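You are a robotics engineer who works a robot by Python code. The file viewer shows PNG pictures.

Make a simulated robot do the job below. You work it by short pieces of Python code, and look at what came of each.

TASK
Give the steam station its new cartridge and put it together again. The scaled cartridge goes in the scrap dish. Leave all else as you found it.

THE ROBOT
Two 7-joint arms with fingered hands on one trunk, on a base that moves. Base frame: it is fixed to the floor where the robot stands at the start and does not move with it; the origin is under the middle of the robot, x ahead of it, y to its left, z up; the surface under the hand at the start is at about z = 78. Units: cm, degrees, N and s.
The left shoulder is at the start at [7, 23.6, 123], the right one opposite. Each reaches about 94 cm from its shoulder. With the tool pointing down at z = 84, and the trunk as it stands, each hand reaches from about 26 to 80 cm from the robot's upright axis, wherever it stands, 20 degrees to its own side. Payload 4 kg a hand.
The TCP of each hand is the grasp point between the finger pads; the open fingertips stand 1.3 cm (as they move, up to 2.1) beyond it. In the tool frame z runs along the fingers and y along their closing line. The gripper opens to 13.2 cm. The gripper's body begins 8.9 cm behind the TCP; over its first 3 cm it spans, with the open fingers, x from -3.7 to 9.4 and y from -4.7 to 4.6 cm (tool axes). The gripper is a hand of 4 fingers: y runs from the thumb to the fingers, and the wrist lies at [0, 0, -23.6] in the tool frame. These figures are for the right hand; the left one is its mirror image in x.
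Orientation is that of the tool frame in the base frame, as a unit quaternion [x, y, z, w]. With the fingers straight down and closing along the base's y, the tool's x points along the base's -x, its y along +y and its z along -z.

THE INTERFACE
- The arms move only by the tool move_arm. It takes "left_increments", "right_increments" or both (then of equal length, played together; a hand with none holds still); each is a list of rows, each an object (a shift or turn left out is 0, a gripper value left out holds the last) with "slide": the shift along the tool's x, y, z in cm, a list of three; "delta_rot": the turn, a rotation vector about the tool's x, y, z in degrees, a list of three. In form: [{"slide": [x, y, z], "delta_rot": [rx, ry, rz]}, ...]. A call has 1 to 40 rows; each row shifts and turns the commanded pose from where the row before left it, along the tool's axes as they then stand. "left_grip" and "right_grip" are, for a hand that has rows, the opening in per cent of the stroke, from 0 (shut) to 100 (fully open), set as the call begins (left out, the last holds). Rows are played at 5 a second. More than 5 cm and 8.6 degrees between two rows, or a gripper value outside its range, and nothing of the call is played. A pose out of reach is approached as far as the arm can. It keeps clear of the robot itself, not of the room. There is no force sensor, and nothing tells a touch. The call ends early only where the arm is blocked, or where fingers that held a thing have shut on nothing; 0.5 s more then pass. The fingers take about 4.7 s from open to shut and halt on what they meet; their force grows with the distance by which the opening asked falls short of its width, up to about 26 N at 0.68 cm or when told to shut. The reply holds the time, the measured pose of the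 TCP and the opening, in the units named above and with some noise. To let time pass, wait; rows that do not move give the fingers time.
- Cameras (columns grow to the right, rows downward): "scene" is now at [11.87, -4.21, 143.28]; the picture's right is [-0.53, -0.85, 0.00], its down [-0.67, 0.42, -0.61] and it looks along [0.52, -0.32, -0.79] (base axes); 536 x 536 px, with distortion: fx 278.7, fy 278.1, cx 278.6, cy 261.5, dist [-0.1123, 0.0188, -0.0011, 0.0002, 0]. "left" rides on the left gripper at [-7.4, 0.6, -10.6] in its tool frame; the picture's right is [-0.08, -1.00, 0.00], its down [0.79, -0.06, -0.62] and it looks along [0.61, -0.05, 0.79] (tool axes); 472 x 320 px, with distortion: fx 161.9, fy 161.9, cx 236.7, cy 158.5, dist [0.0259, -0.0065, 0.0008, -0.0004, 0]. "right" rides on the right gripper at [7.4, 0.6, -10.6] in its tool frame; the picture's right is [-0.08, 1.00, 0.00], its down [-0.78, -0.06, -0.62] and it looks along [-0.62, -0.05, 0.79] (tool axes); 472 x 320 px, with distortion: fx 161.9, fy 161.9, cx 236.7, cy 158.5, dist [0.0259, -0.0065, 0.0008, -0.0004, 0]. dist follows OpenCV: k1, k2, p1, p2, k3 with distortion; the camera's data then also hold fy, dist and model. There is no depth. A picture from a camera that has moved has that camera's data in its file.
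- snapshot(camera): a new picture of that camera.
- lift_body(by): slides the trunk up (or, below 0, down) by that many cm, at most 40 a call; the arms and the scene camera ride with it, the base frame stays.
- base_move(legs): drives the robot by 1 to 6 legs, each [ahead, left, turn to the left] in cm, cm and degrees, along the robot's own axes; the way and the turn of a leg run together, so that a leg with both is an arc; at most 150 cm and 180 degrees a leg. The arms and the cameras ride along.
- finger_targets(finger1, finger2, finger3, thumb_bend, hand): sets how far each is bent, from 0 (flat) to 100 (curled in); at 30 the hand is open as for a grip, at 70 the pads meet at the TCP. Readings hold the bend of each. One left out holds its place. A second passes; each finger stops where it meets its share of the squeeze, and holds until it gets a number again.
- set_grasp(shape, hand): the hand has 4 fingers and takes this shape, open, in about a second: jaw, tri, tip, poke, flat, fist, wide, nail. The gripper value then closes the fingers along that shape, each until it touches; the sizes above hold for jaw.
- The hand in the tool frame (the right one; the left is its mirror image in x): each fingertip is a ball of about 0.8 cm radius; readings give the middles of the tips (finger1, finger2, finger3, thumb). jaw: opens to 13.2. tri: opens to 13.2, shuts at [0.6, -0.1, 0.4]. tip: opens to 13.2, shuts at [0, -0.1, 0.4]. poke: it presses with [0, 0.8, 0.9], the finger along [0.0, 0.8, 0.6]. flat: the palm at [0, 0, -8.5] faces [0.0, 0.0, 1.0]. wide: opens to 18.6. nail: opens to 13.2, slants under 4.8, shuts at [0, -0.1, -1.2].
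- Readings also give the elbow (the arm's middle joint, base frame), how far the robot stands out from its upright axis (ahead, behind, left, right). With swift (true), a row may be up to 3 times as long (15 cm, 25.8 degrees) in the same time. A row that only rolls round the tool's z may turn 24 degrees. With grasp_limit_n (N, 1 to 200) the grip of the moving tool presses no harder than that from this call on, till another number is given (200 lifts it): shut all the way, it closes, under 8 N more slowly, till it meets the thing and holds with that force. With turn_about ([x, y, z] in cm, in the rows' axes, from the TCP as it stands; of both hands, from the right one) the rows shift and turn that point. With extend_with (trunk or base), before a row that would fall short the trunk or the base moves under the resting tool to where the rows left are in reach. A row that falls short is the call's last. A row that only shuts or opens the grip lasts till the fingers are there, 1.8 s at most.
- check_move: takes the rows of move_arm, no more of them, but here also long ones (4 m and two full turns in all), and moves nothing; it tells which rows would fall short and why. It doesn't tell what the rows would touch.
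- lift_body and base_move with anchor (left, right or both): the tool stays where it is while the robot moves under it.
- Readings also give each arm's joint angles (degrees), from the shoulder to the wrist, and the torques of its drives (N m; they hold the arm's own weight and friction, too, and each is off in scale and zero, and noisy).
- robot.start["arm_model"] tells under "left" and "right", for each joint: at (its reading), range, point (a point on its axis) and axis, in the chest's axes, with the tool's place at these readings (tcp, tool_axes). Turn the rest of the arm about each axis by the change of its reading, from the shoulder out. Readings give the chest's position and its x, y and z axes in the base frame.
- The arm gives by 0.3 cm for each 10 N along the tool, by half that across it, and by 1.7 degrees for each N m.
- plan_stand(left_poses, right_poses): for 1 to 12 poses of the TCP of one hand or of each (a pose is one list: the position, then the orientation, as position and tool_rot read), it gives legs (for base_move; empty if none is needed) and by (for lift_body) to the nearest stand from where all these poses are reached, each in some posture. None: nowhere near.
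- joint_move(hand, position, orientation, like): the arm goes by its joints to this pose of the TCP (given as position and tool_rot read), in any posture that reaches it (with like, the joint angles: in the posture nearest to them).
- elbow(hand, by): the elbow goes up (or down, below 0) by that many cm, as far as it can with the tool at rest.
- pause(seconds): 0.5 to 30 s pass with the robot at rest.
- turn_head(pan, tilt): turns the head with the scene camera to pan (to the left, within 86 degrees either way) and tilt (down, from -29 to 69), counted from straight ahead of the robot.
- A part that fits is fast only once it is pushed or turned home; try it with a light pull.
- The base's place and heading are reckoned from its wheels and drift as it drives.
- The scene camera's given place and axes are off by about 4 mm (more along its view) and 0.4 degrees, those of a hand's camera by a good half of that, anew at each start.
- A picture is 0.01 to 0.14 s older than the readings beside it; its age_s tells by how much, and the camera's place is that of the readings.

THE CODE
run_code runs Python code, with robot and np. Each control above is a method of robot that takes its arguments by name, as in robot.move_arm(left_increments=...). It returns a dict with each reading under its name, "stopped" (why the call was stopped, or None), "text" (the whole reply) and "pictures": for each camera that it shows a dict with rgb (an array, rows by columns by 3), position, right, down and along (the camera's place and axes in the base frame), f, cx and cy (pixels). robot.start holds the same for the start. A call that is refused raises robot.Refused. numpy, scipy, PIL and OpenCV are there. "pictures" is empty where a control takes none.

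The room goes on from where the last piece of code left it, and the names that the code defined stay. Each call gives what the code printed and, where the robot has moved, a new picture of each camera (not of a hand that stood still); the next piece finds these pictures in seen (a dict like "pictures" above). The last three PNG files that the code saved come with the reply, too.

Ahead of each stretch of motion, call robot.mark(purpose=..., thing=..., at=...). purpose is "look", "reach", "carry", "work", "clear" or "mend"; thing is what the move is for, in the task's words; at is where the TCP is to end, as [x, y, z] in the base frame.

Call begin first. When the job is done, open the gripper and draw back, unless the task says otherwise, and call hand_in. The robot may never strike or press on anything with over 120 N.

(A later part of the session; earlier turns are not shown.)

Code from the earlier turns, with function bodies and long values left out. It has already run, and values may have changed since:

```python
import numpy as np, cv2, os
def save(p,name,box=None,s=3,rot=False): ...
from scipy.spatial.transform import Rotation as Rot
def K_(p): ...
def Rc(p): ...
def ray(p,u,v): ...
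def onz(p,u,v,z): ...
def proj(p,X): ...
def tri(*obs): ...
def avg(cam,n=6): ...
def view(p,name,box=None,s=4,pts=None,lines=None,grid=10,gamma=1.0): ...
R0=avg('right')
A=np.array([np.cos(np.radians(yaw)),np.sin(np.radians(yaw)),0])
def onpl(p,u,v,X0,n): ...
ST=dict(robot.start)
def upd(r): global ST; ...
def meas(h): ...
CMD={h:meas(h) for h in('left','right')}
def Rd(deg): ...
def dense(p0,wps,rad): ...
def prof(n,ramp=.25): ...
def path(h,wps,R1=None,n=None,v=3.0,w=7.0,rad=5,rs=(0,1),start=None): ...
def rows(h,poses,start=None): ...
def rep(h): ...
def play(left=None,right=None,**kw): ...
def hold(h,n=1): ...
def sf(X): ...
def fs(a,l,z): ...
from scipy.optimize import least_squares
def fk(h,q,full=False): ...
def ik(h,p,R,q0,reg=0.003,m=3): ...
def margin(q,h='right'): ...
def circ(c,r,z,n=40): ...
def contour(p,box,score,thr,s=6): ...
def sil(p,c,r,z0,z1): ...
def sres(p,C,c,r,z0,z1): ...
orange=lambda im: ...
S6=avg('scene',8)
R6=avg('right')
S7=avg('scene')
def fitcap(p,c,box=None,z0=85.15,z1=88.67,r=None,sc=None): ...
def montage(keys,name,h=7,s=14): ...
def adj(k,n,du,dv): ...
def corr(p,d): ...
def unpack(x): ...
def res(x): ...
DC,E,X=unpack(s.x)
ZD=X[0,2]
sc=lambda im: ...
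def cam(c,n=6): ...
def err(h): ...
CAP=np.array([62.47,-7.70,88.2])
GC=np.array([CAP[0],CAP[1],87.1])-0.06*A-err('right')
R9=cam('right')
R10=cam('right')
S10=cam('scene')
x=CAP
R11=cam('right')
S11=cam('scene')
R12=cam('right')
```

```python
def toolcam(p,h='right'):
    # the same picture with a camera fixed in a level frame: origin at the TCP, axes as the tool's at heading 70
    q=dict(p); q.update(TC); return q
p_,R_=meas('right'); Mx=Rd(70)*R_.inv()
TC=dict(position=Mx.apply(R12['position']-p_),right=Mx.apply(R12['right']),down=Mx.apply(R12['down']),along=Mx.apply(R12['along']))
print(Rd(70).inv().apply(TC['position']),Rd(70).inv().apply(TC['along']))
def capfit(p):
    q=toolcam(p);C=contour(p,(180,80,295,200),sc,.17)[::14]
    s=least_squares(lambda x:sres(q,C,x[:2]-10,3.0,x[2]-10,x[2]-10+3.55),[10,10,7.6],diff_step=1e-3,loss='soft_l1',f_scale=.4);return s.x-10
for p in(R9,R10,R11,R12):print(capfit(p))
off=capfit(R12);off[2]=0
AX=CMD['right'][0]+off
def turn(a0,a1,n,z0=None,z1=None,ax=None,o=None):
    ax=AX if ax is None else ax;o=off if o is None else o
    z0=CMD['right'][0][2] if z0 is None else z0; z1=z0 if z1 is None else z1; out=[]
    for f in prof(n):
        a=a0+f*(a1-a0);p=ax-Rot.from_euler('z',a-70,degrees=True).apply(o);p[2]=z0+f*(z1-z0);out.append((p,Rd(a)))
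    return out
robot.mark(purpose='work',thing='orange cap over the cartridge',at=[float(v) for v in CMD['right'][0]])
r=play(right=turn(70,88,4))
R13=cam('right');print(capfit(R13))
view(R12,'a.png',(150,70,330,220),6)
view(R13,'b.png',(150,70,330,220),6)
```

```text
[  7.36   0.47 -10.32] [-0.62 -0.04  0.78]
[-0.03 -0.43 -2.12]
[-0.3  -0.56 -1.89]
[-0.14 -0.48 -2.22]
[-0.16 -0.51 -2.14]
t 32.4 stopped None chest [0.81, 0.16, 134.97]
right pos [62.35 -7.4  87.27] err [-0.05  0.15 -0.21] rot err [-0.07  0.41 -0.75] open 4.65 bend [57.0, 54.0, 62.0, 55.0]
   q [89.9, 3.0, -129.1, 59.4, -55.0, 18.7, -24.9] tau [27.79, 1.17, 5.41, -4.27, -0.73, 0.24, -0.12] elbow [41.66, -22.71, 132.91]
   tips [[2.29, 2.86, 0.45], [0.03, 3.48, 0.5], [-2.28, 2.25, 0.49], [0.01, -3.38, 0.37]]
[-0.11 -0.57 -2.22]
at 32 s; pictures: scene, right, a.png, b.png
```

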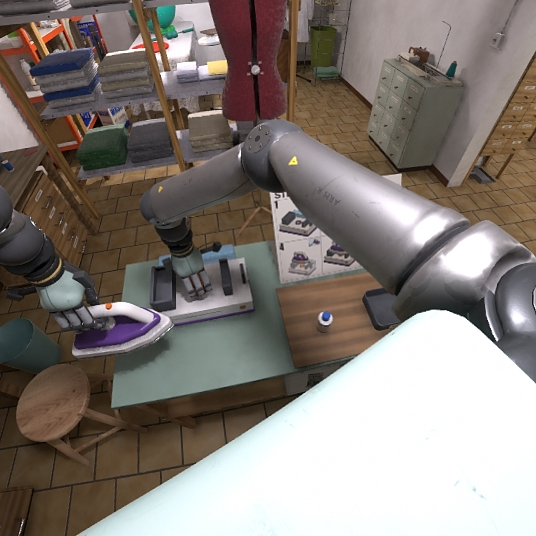

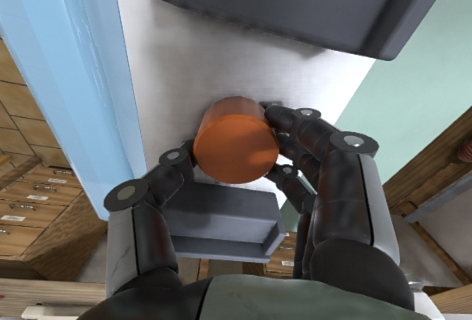

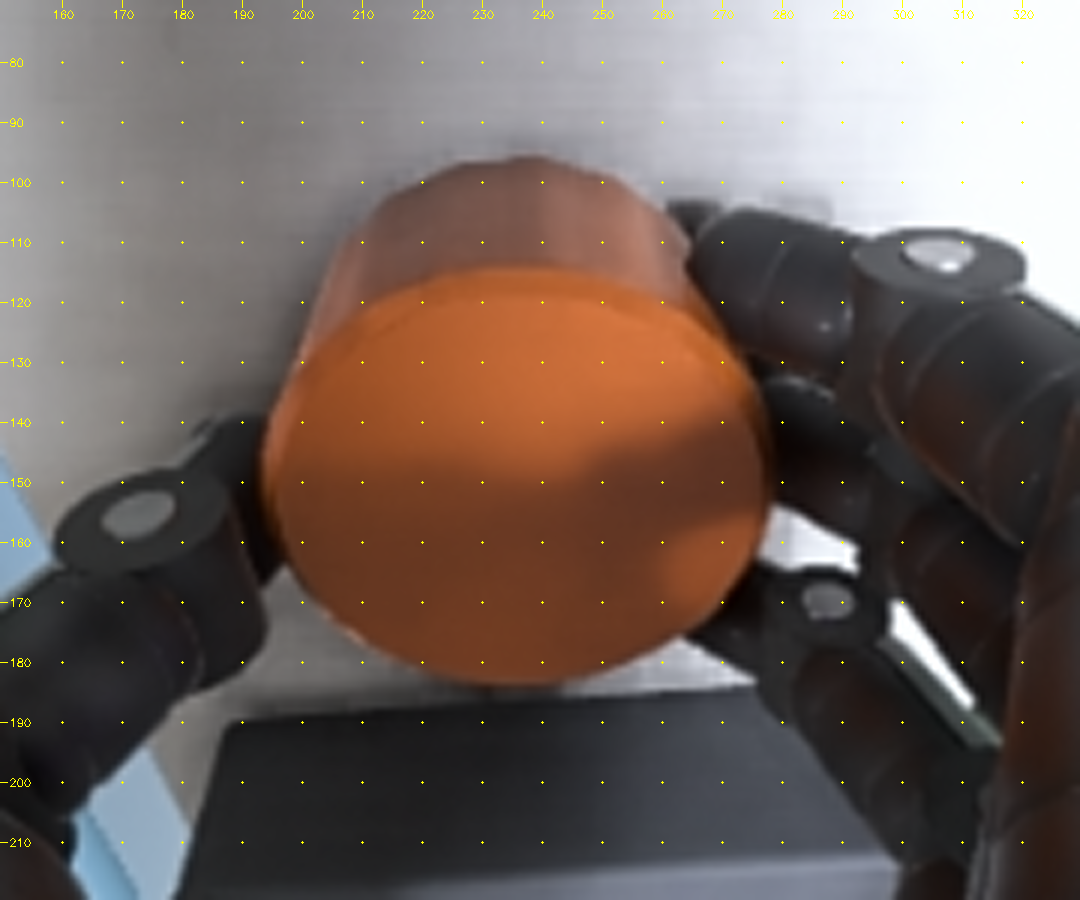

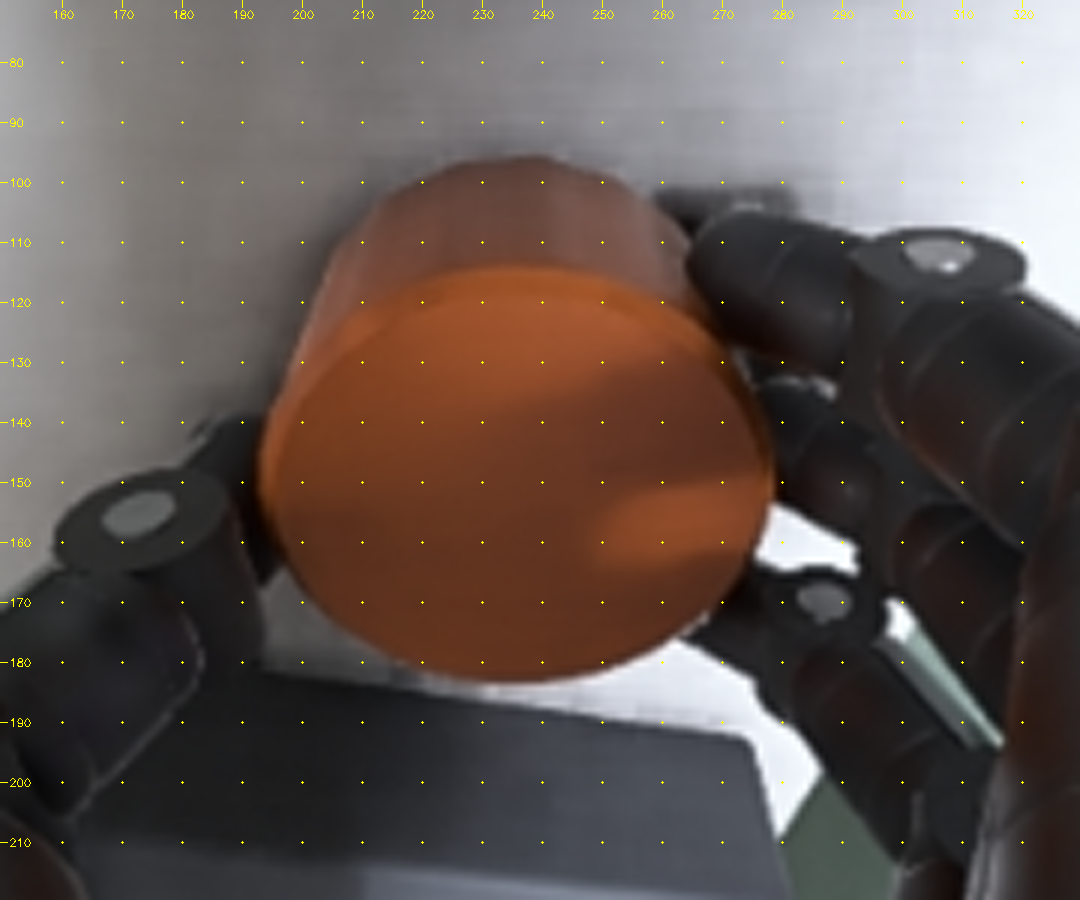

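```python
off=Rd(70).apply([0.38,0,0]);AX=CMD['right'][0]+Rot.from_euler('z',18,degrees=True).apply(off);print(AX)
z=CMD['right'][0][2]
r=play(right=turn(88,125,7,z,z+0.15))
R14=cam('right');S14=cam('scene')
view(R14,'a.png',(150,70,330,220),6)
view(S14,'b.png',(135,225,265,335),7)
```

```text
[62.39 -7.93 87.48]
t 34.2 stopped None chest [0.99, 0.19, 135.09]
right pos [62.16 -7.5  87.25] err [-0.01  0.11 -0.38] rot err [-0.2   0.11 -0.03] open 4.65 bend [57.0, 54.0, 62.0, 55.0]
   q [89.1, 4.3, -126.1, 60.2, -57.1, 15.9, -63.9] tau [29.18, 1.07, 6.51, -3.97, -1.32, 0.55, 0.05] elbow [41.8, -23.71, 132.72]
   tips [[2.29, 2.86, 0.45], [0.03, 3.48, 0.5], [-2.28, 2.25, 0.49], [0.01, -3.38, 0.37]]
at 34 s; pictures: scene, right, a.png, b.png
```

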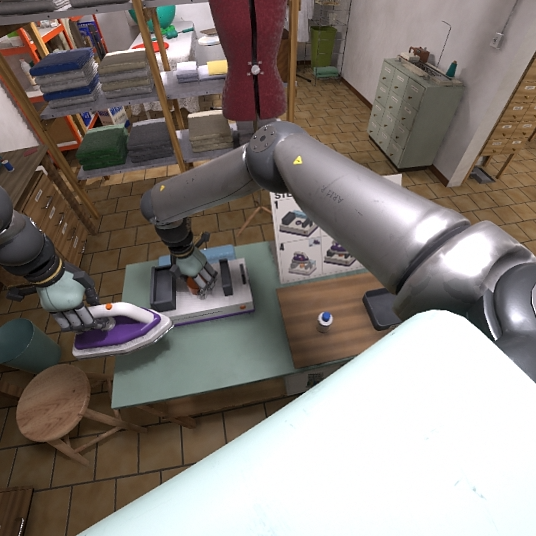

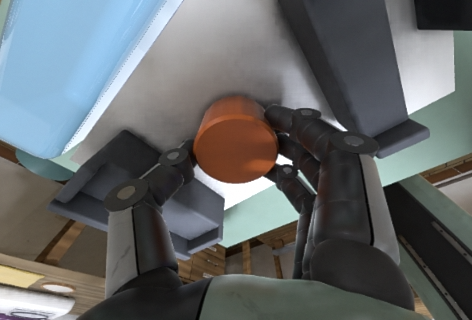

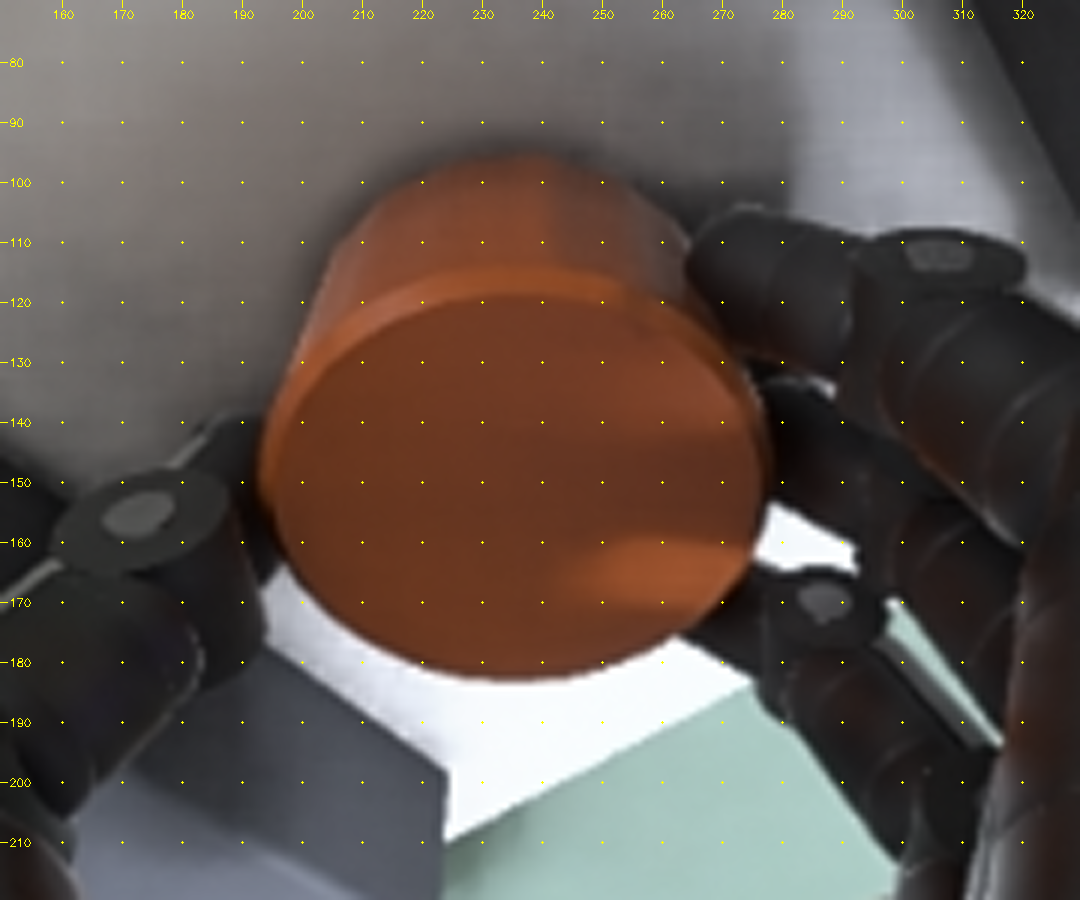

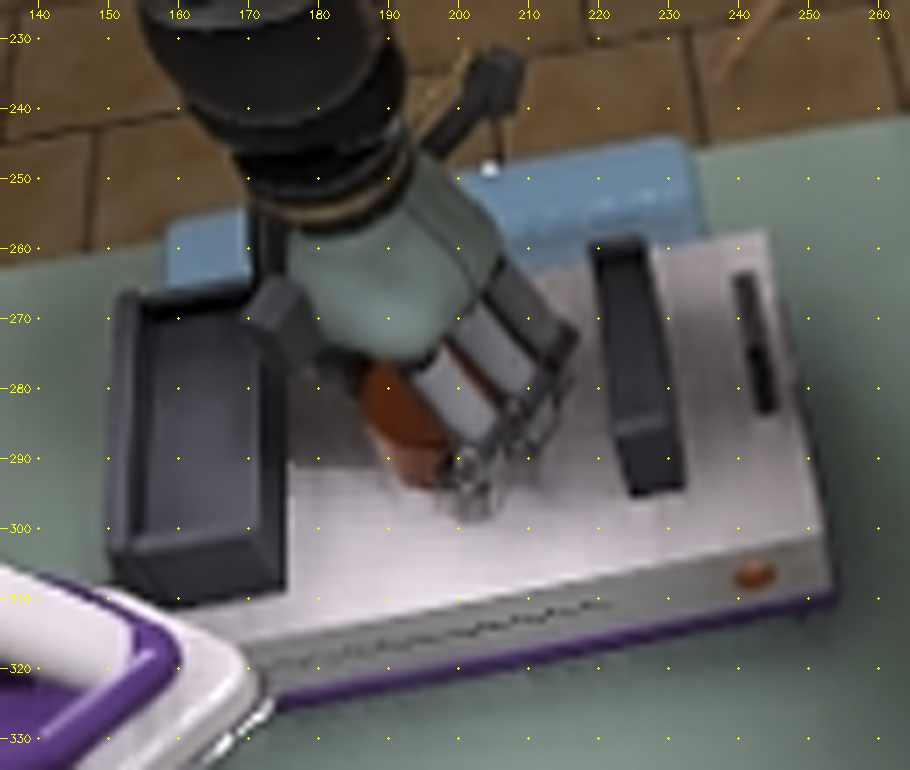

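```python
r=play(right=turn(125,162,7))
R15=cam('right');S15=cam('scene')
view(R15,'a.png',(150,70,330,220),6)
view(S15,'b.png',(135,225,265,335),7)
```

```text
t 35.9 stopped None chest [0.94, 0.18, 135.1]
right pos [62.05 -7.68 87.33] err [ 0.03  0.13 -0.3 ] rot err [-0.19  0.26 -0.06] open 4.65 bend [57.0, 54.0, 62.0, 55.0]
   q [89.0, 4.7, -125.7, 60.6, -57.3, 15.6, -101.0] tau [27.4, 1.86, 5.86, -3.28, -0.9, 0.39, 0.07] elbow [41.67, -23.82, 132.67]
   tips [[2.29, 2.86, 0.45], [0.03, 3.48, 0.5], [-2.28, 2.25, 0.49], [0.01, -3.38, 0.37]]
at 36 s; pictures: scene, right, a.png, b.png
```

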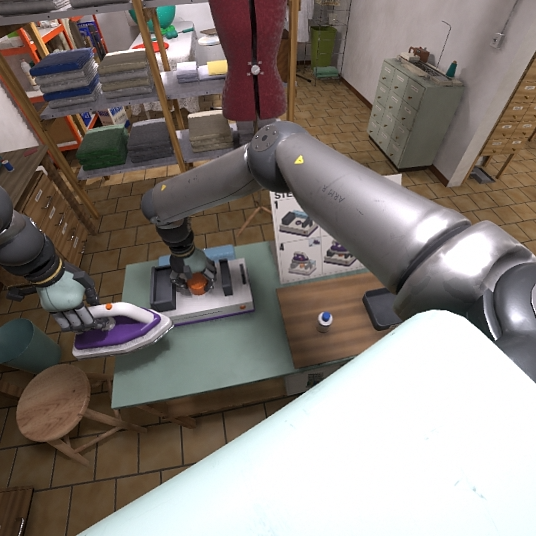

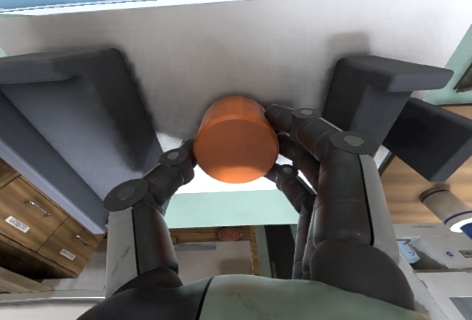

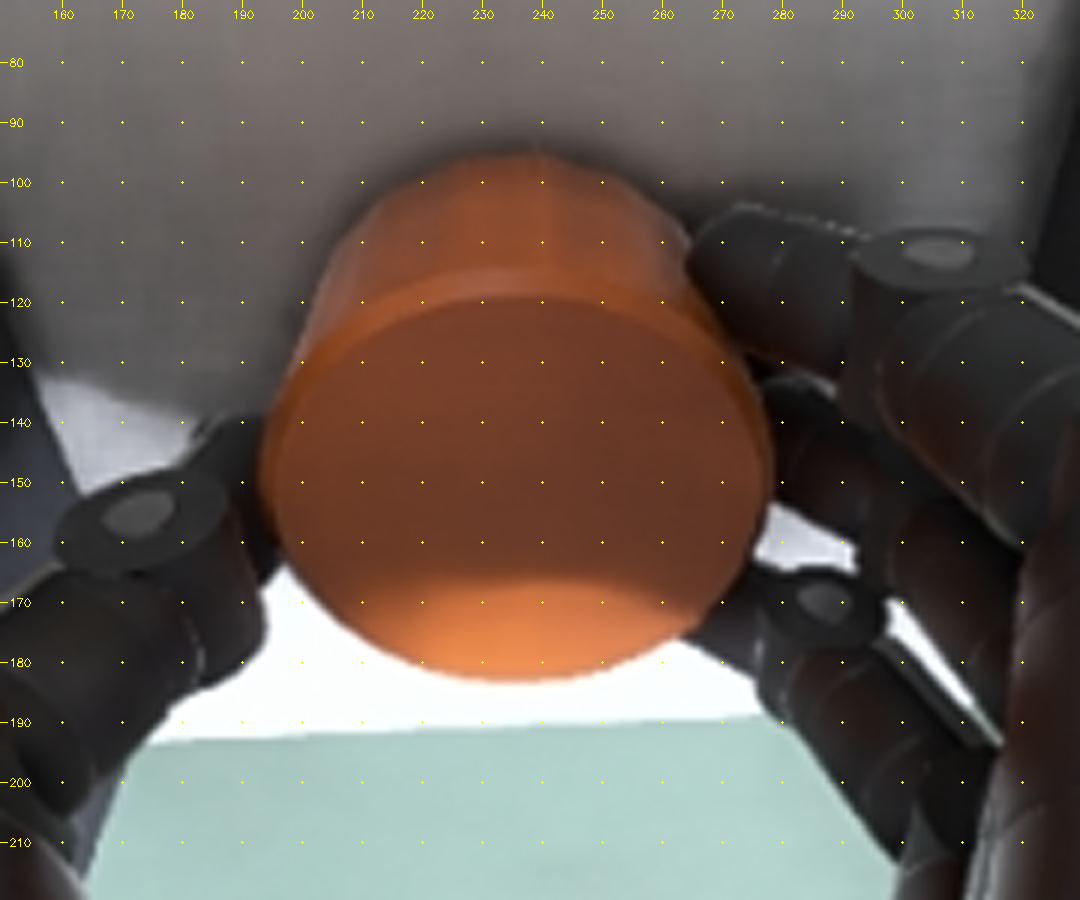

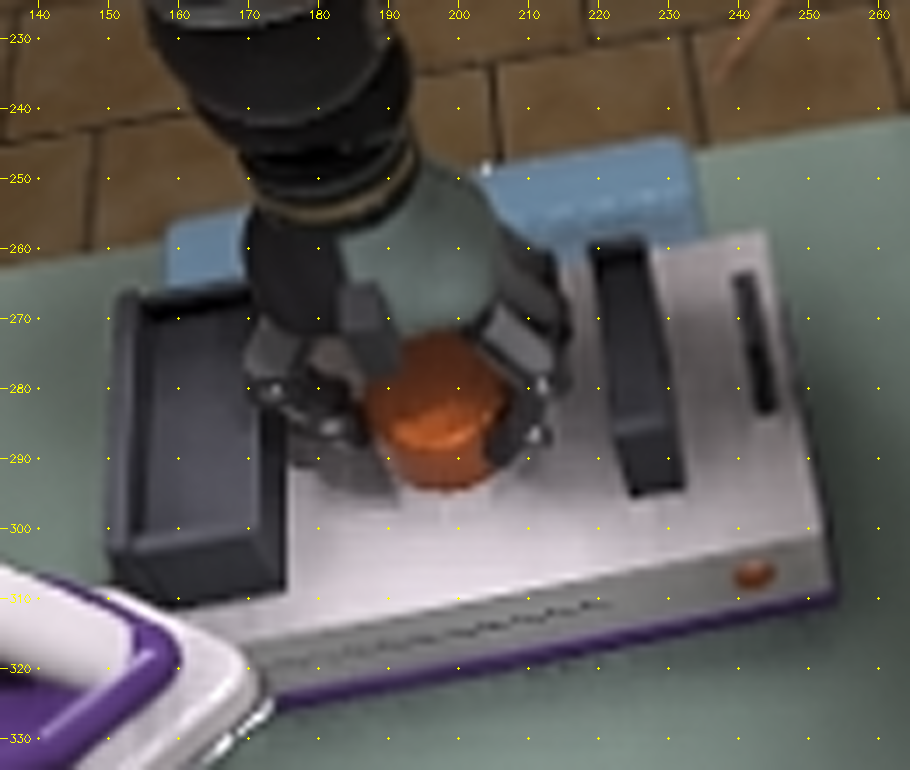

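```python
z=CMD['right'][0][2]
r=play(right=turn(162,200,7,z,z+0.25))
R16=cam('right');S16=cam('scene')
view(R16,'a.png',(150,70,330,220),6)
view(S16,'b.png',(135,225,265,335),7)
```

```text
t 37.7 stopped None chest [0.76, 0.12, 134.94]
right pos [61.98 -7.85 87.45] err [-0.05  0.21 -0.43] rot err [-0.34 -0.06  0.15] open 4.63 bend [57.0, 54.0, 62.0, 55.0]
   q [90.3, 4.4, -128.1, 61.8, -55.5, 16.8, -137.6] tau [31.54, 1.64, 7.12, -5.64, -0.61, -0.09, 0.02] elbow [41.94, -23.67, 132.97]
   tips [[2.29, 2.86, 0.45], [0.03, 3.48, 0.5], [-2.28, 2.25, 0.49], [0.01, -3.38, 0.37]]
at 38 s; pictures: scene, right, a.png, b.png
```

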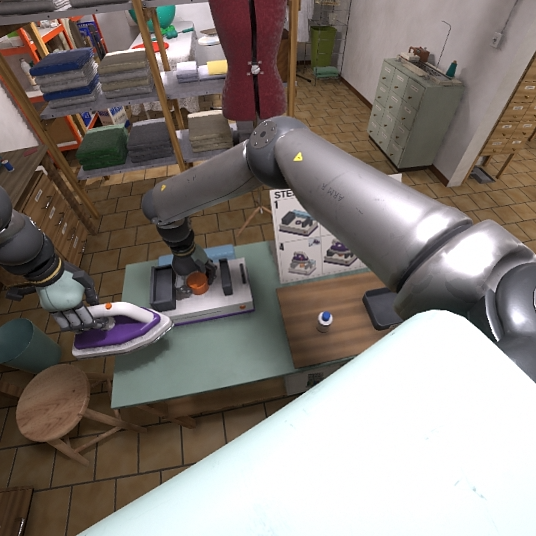

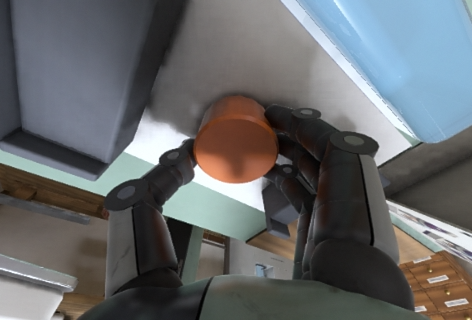

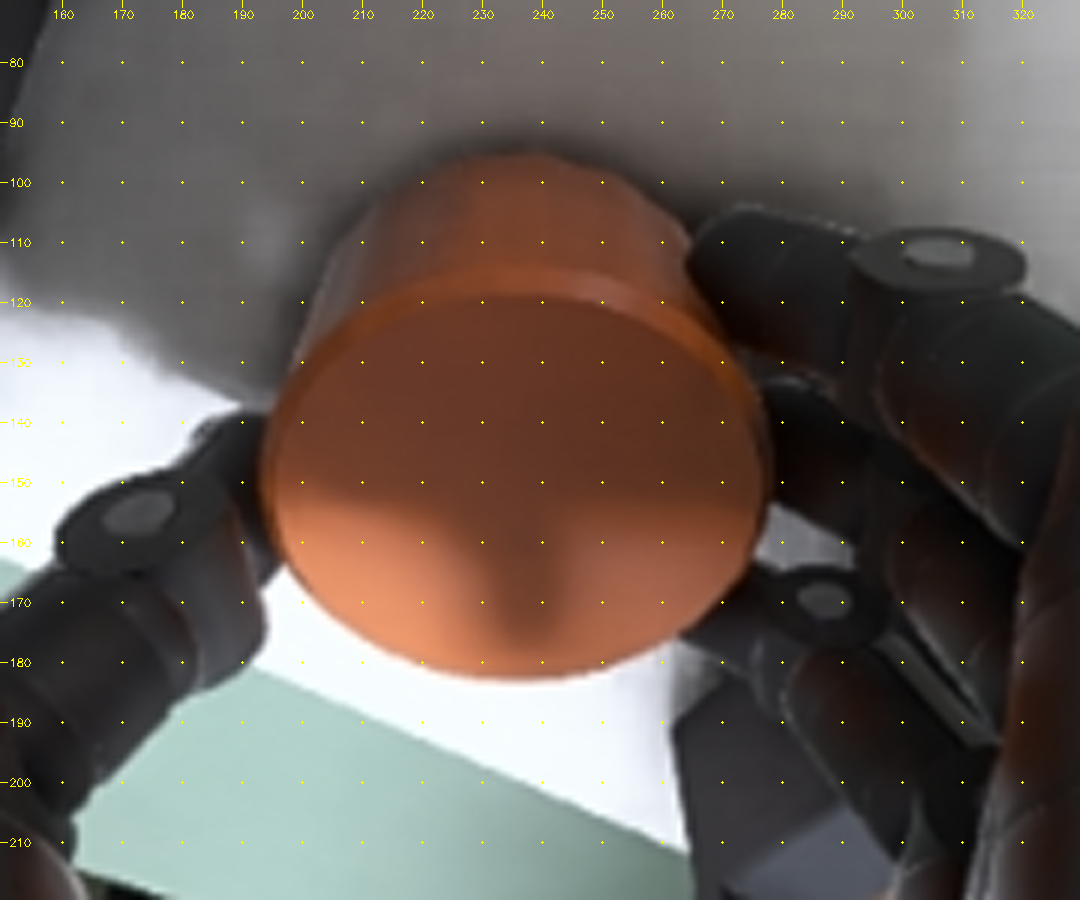

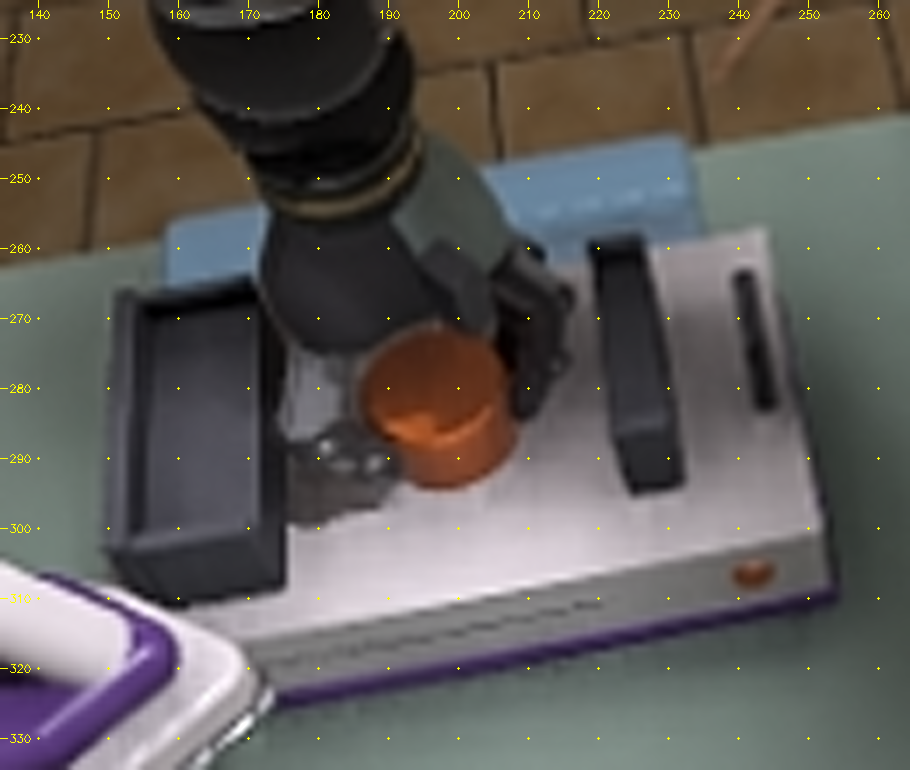

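```python
def shift(pa,pb,box,feat):
    a=feat(pa['rgb'].astype(np.float32));b=feat(pb['rgb'].astype(np.float32))
    T=a[box[1]:box[3],box[0]:box[2]].astype(np.float32)
    W=np.array([[1,0,box[0]],[0,1,box[1]]],np.float32)
    cc,W=cv2.findTransformECC(T,b.astype(np.float32),W,cv2.MOTION_TRANSLATION,(3,200,1e-7),None,3)
    return W[:,2]-box[:2]
gray=lambda im:im.mean(2); org=lambda im:np.clip(sc(im),0,.45)
dpx=proj(S7,[CAP+[0,0,1]])[0]-proj(S7,[CAP])[0];print('px per cm',dpx)
def rise(p): 
    d=shift(S7,p,(193,289,206,298),org)-shift(S7,p,(216,278,256,314),gray); return d,d[1]/dpx[1]
for n,p in(('S6',S6),('S15',S15),('S16',S16)): print(n,rise(p))
view(S7,'a.png',(175,260,240,310),14);view(S16,'b.png',(175,260,240,310),14)
print(robot.check_move(right_increments=rows('right',turn(200,232,8)))['text'])
```

```text
px per cm [-0.8  -1.93]
S6 (array([0.2 , 0.31]), np.float64(-0.1632772209616381))
S15 (array([-1.21, -0.32]), np.float64(0.16576359571343027))
S16 (array([-0.38, -0.33]), np.float64(0.17140149005507366))
every row is in reach
right fingertips at the last pose, as now bent (base frame): [[65.8, -8.2, 87.4], [64.9, -10.4, 87.4], [62.4, -11.4, 87.4], [59.4, -6.1, 87.5]]
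at 38 s; pictures: scene, a.png, b.png
```

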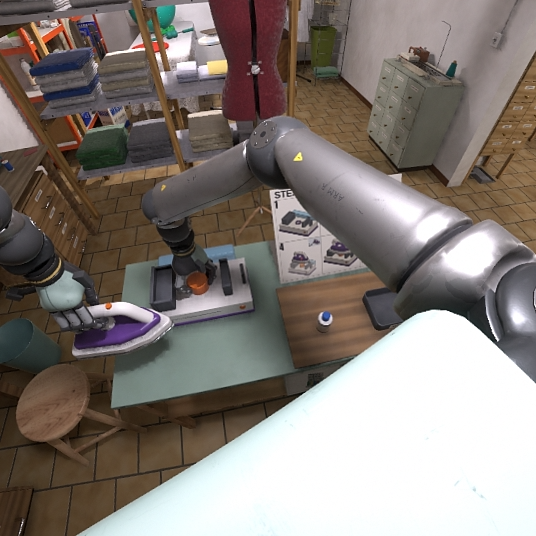

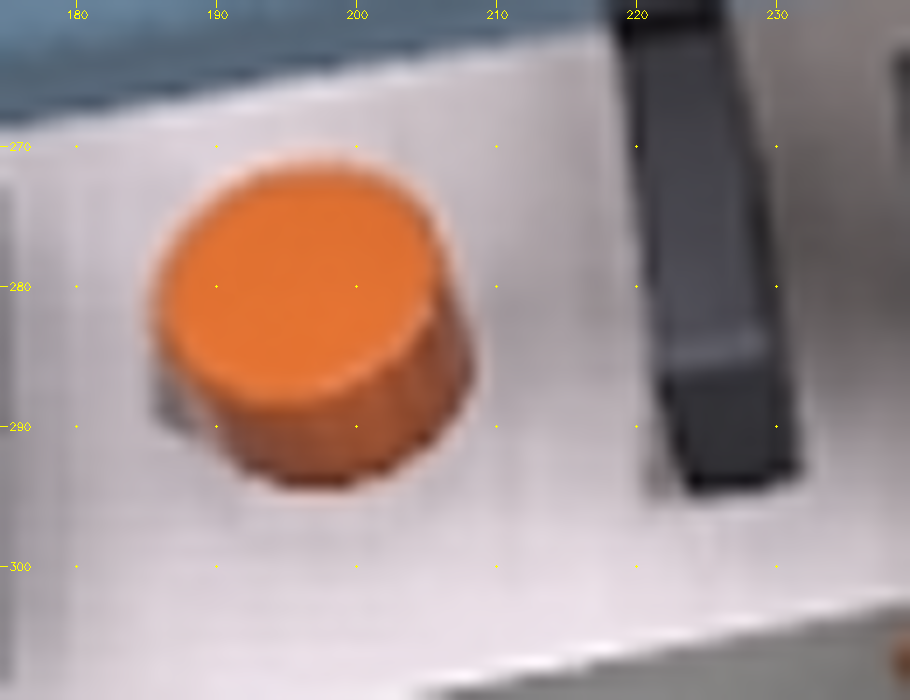

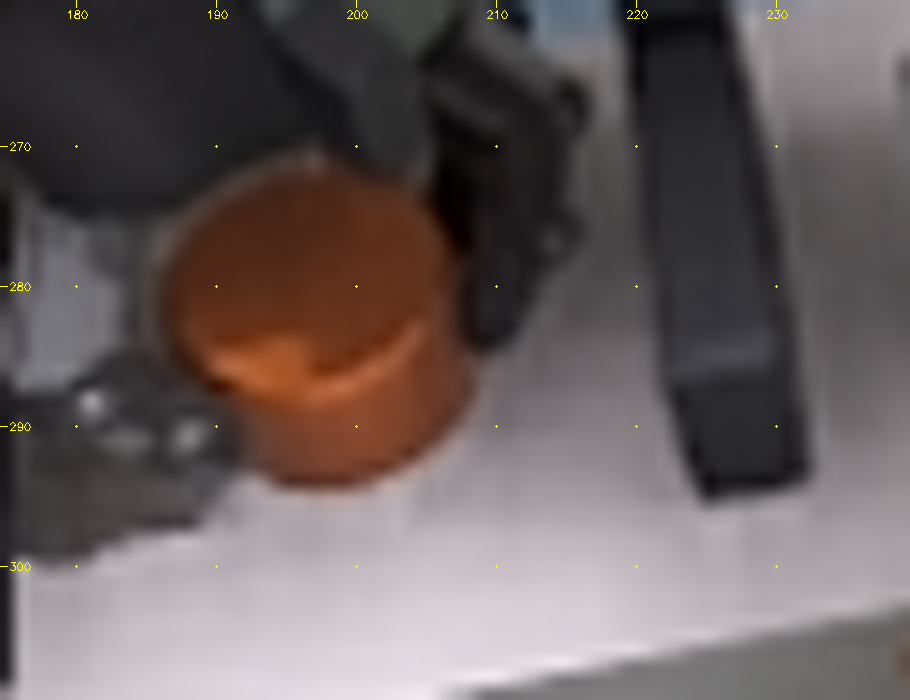

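```python
z=CMD['right'][0][2]
r=play(right=turn(200,229,4,z,z+0.03))
R17=cam('right');S17=cam('scene')
view(S17,'b.png',(175,260,240,310),14)
```

```text
t 39.0 stopped None chest [0.76, 0.14, 134.94]
right pos [62.28 -8.14 87.51] err [ 0.14  0.07 -0.4 ] rot err [-0.27 -0.25 -0.07] open 4.63 bend [57.0, 54.0, 62.0, 55.0]
   q [93.4, 2.8, -135.4, 64.2, -48.9, 20.7, -160.8] tau [32.41, 2.34, 6.91, -6.36, -0.36, -0.31, 0.05] elbow [41.64, -22.72, 134.81]
   tips [[2.29, 2.86, 0.45], [0.03, 3.48, 0.5], [-2.28, 2.25, 0.49], [0.01, -3.38, 0.37]]
at 39 s; pictures: scene, right, b.png
```

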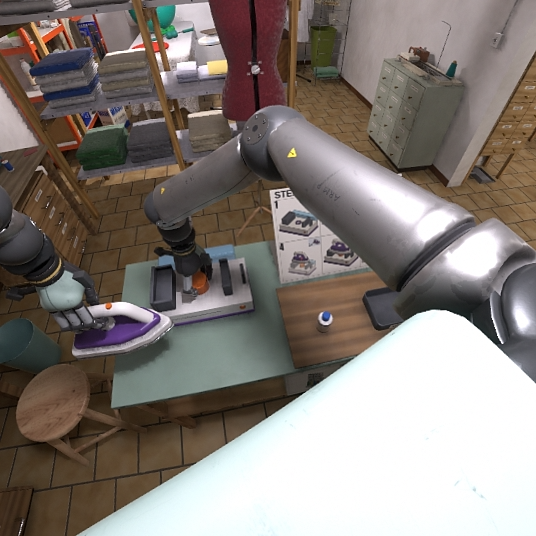

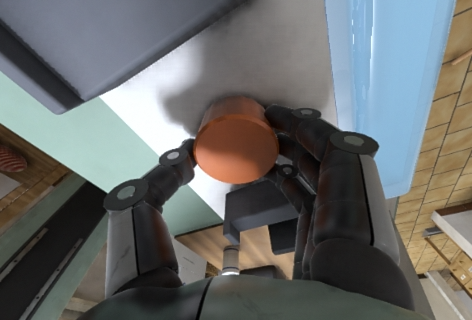

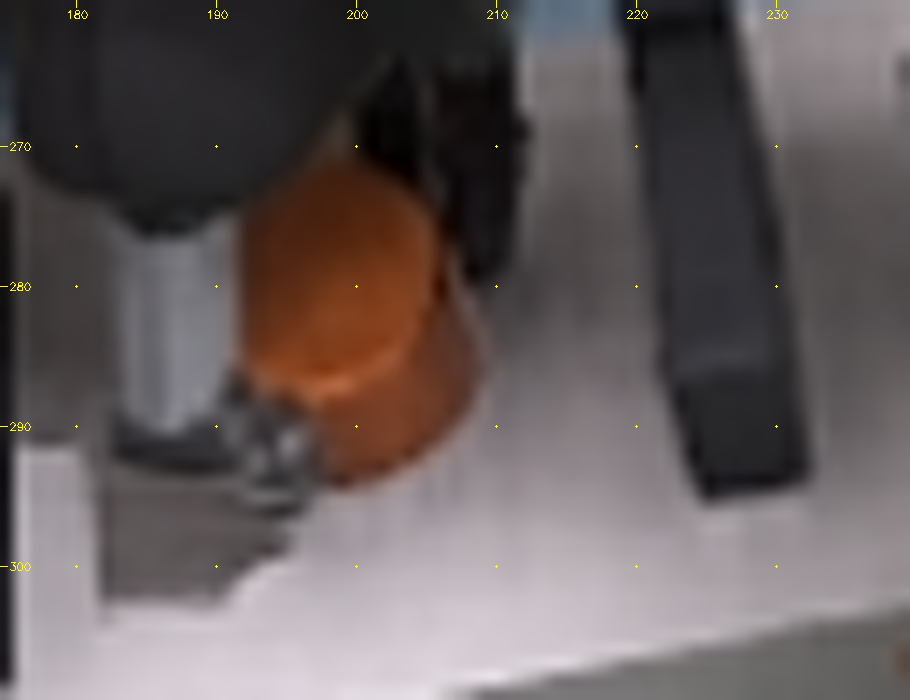

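```python
Z3=np.zeros(3)
r=play(right=path('right',[[AX[0],AX[1],87.35]],n=4),right_grip=54)
if ST['right_opening']<6.7: r=play(right=hold('right'),right_grip=54)
pr=turn(229,-80,20,o=Z3)
c=robot.check_move(right_increments=rows('right',pr))['text'];print(c)
if 'every row' in c and ST['right_opening']>6.7:
    r=play(right=pr)
    R18=cam('right');S18=cam('scene')
    view(R18,'a.png',(150,70,330,220),6)
    view(S18,'b.png',(135,225,265,335),7)
```

```text
t 40.3 stopped None chest [0.77, 0.07, 134.94]
right pos [62.37 -8.05 87.24] err [-0.02 -0.12 -0.11] rot err [-0.06 -0.15 -0.07] open 7.46 bend [49.0, 47.0, 48.0, 47.0]
   q [92.8, 2.1, -135.8, 62.2, -48.6, 21.7, -161.4] tau [24.69, 1.21, 5.51, -3.82, 0.02, 0.09, 0.12] elbow [41.78, -22.74, 134.26]
   tips [[2.32, 4.23, 0.51], [0.01, 4.66, 0.59], [-2.31, 4.4, 0.52], [0.0, -4.91, 0.39]]
every row is in reach
right fingertips at the last pose, as now bent (base frame): [[66.2, -4.9, 86.9], [66.9, -7.1, 86.9], [67.1, -9.4, 86.9], [57.5, -8.8, 87.0]]
t 44.8 stopped None chest [0.74, 0.17, 134.94]
right pos [62.29 -7.97 87.36] err [-0.1  -0.04  0.01] rot err [-0.03  0.32 -0.02] open 7.23 bend [48.0, 48.0, 48.0, 48.0]
   q [73.1, 7.7, -87.5, 48.1, -78.7, -12.5, 118.8] tau [23.95, -0.05, 6.71, 0.82, -0.08, 0.1, 0.09] elbow [40.33, -25.08, 124.84]
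   tips [[2.25, 4.36, 0.46], [0.0, 4.41, 0.55], [-2.31, 4.4, 0.52], [-0.04, -4.56, 0.41]]
at 45 s; pictures: scene, right, a.png, b.png
```

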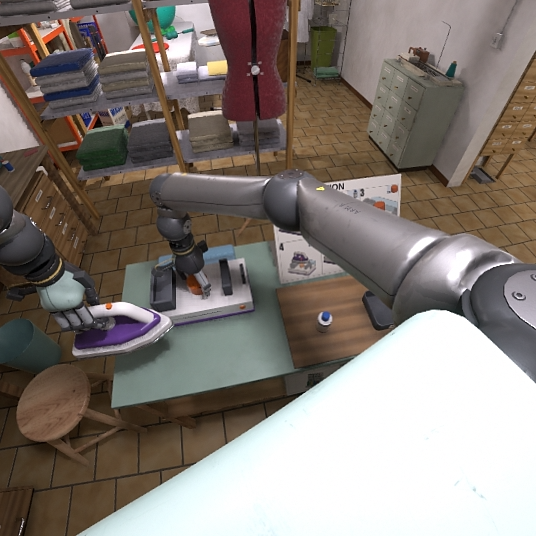

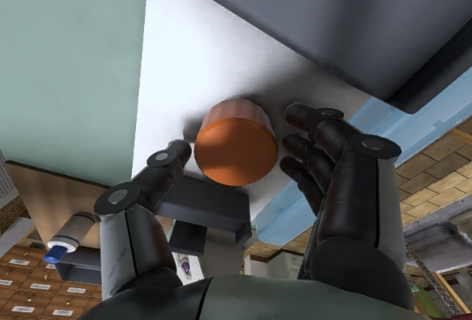

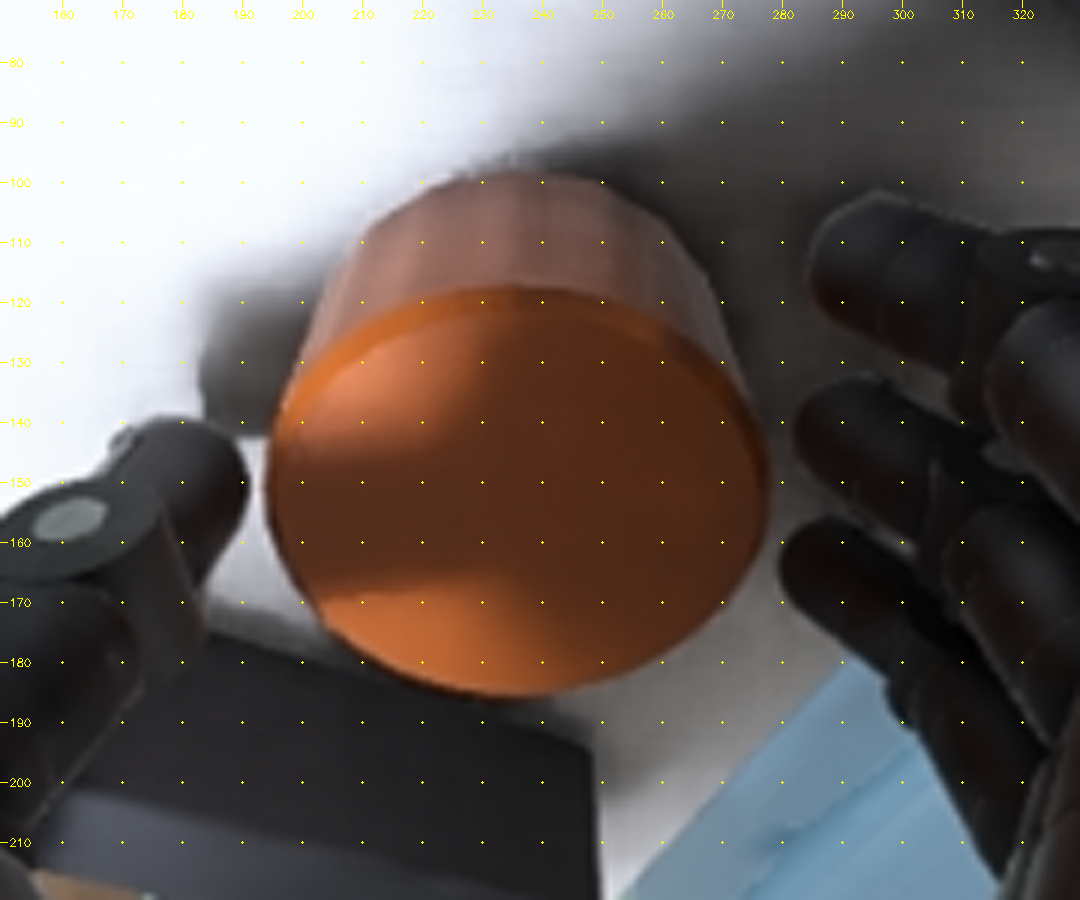

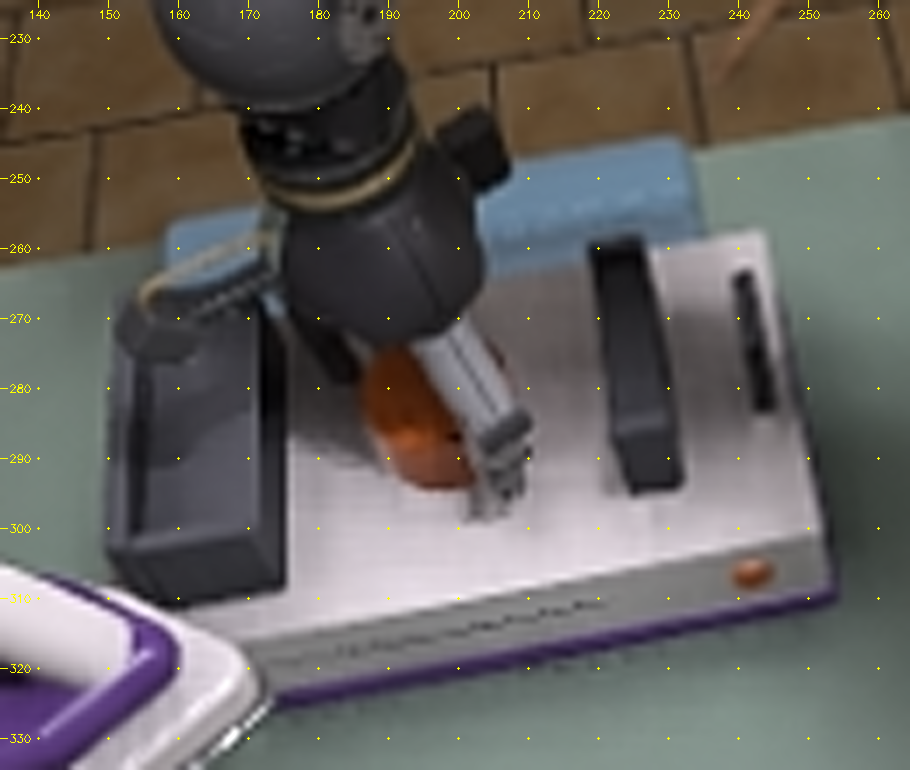

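```python
r=play(right=hold('right'),right_grip=0)
R19=cam('right');Z0=meas('right')[0][2]
ang=-80;z=CMD['right'][0][2]
r=play(right=turn(ang,ang+75,7,z,z+0.5,o=Z3));ang+=75
print('total',159+ang+80,'rise',meas('right')[0][2]-Z0)
R20=cam('right');S20=cam('scene')
view(R20,'a.png',(150,70,330,220),6)
view(S20,'b.png',(175,260,240,310),14)
```

```text
t 47.0 stopped None chest [0.76, 0.16, 134.94]
right pos [62.3  -7.98 87.31] err [-0.09 -0.05 -0.04] rot err [-0.03  0.32  0.14] open 4.78 bend [58.0, 54.0, 60.0, 54.0]
   q [73.0, 7.8, -87.5, 48.3, -78.6, -12.6, 118.8] tau [24.93, -0.43, 6.82, 0.82, -0.2, 0.26, 0.02] elbow [40.38, -24.97, 125.16]
   tips [[2.35, 2.88, 0.5], [-0.01, 3.48, 0.6], [-2.3, 2.42, 0.49], [0.0, -3.53, 0.35]]
t 48.8 stopped None chest [0.9, 0.24, 134.9]
right pos [62.45 -7.87 87.4 ] err [ 0.06  0.06 -0.45] rot err [0.   0.   0.19] open 4.73 bend [58.0, 54.0, 60.0, 54.0]
   q [79.9, 8.0, -103.7, 54.1, -71.6, 0.3, 52.2] tau [28.49, 0.12, 7.22, -0.73, -1.9, 0.77, 0.06] elbow [41.2, -25.41, 128.02]
   tips [[2.35, 2.88, 0.5], [-0.01, 3.48, 0.6], [-2.34, 2.5, 0.46], [-0.06, -3.56, 0.3]]
total 234 rise 0.09000000000000341
at 49 s; pictures: scene, right, a.png, b.png
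```

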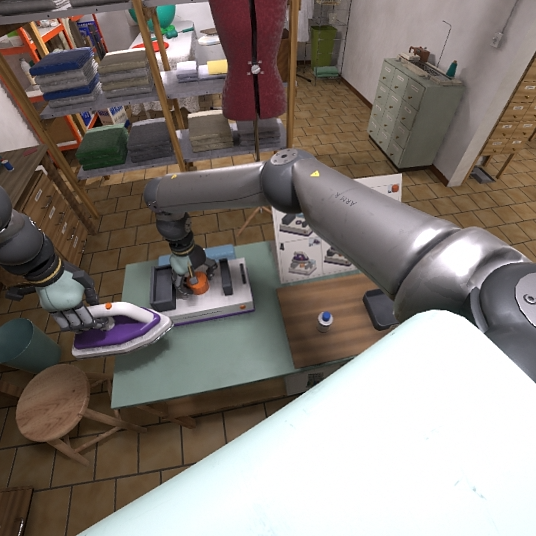

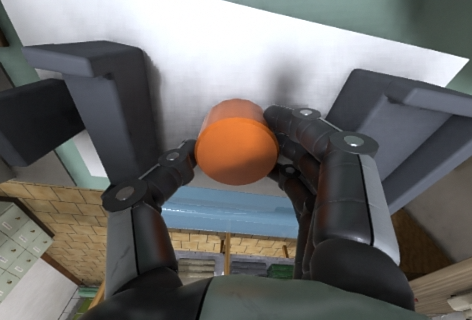

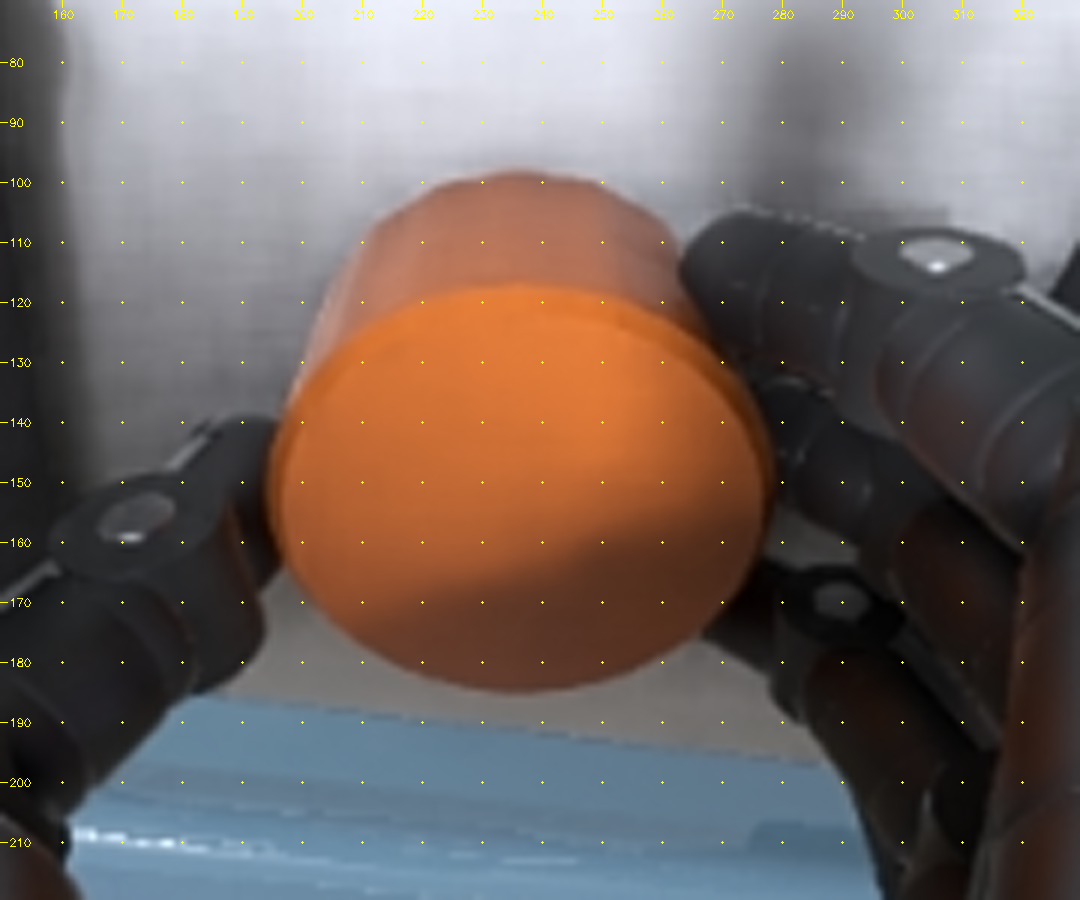

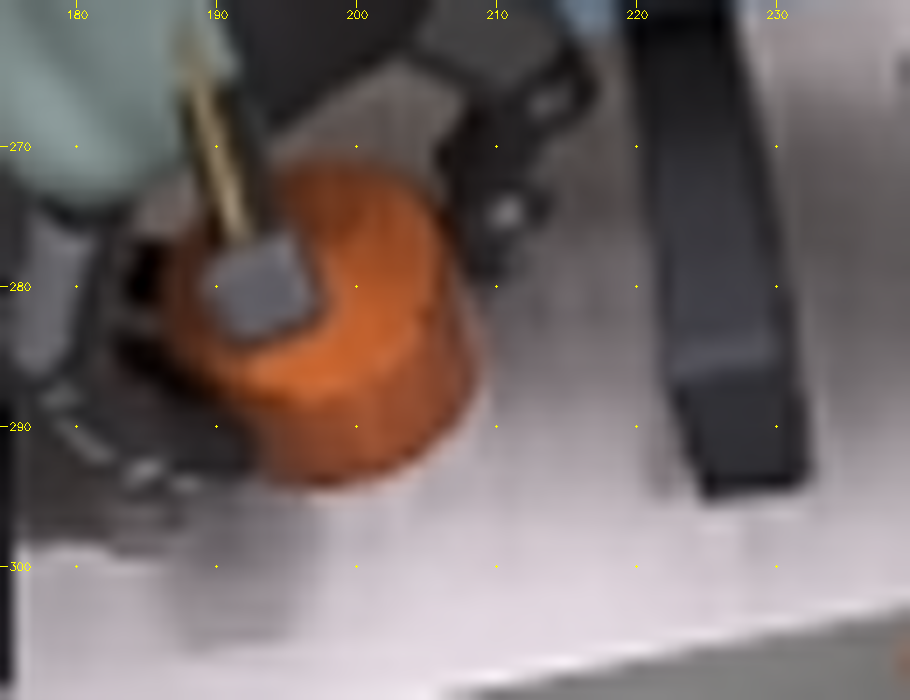

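```python
for k in range(2):
    z=CMD['right'][0][2]
    r=play(right=turn(ang,ang+75,6,z,z+0.09,o=Z3));ang+=75
    print('total',159+ang+80,'rise',meas('right')[0][2]-Z0)
    if r['stopped'] or err('right')[2]>-0.2: break
R21=cam('right');S21=cam('scene')
view(R21,'a.png',(150,70,330,220),6)
view(S21,'b.png',(175,260,240,310),14)
```

```text
t 50.3 stopped None chest [0.76, 0.09, 134.95]
right pos [62.45 -7.66 87.41] err [ 0.06  0.27 -0.53] rot err [-0.04  0.25  0.21] open 4.72 bend [58.0, 54.0, 60.0, 54.0]
   q [87.0, 5.3, -120.9, 57.8, -61.3, 13.4, -13.3] tau [28.96, 1.6, 6.09, -3.7, -1.35, -0.01, 0.04] elbow [41.75, -24.32, 131.62]
   tips [[2.35, 2.88, 0.5], [-0.01, 3.48, 0.6], [-2.34, 2.5, 0.46], [0.02, -3.65, 0.24]]
total 309 rise 0.09999999999999432
t 52.1 stopped None chest [0.88, 0.19, 134.8]
right pos [62.18 -7.8  87.67] err [-0.21  0.13 -0.36] rot err [-0.04  0.25  0.45] open 4.71 bend [58.0, 54.0, 60.0, 54.0]
   q [90.0, 4.6, -126.6, 60.9, -56.9, 16.8, -84.0] tau [30.22, 2.67, 5.82, -5.29, -1.18, -0.28, 0.09] elbow [41.7, -23.57, 133.08]
   tips [[2.35, 2.88, 0.5], [-0.01, 3.33, 0.52], [-2.24, 2.43, 0.4], [0.02, -3.65, 0.24]]
total 384 rise 0.35999999999999943
at 52 s; pictures: scene, right, a.png, b.png
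```

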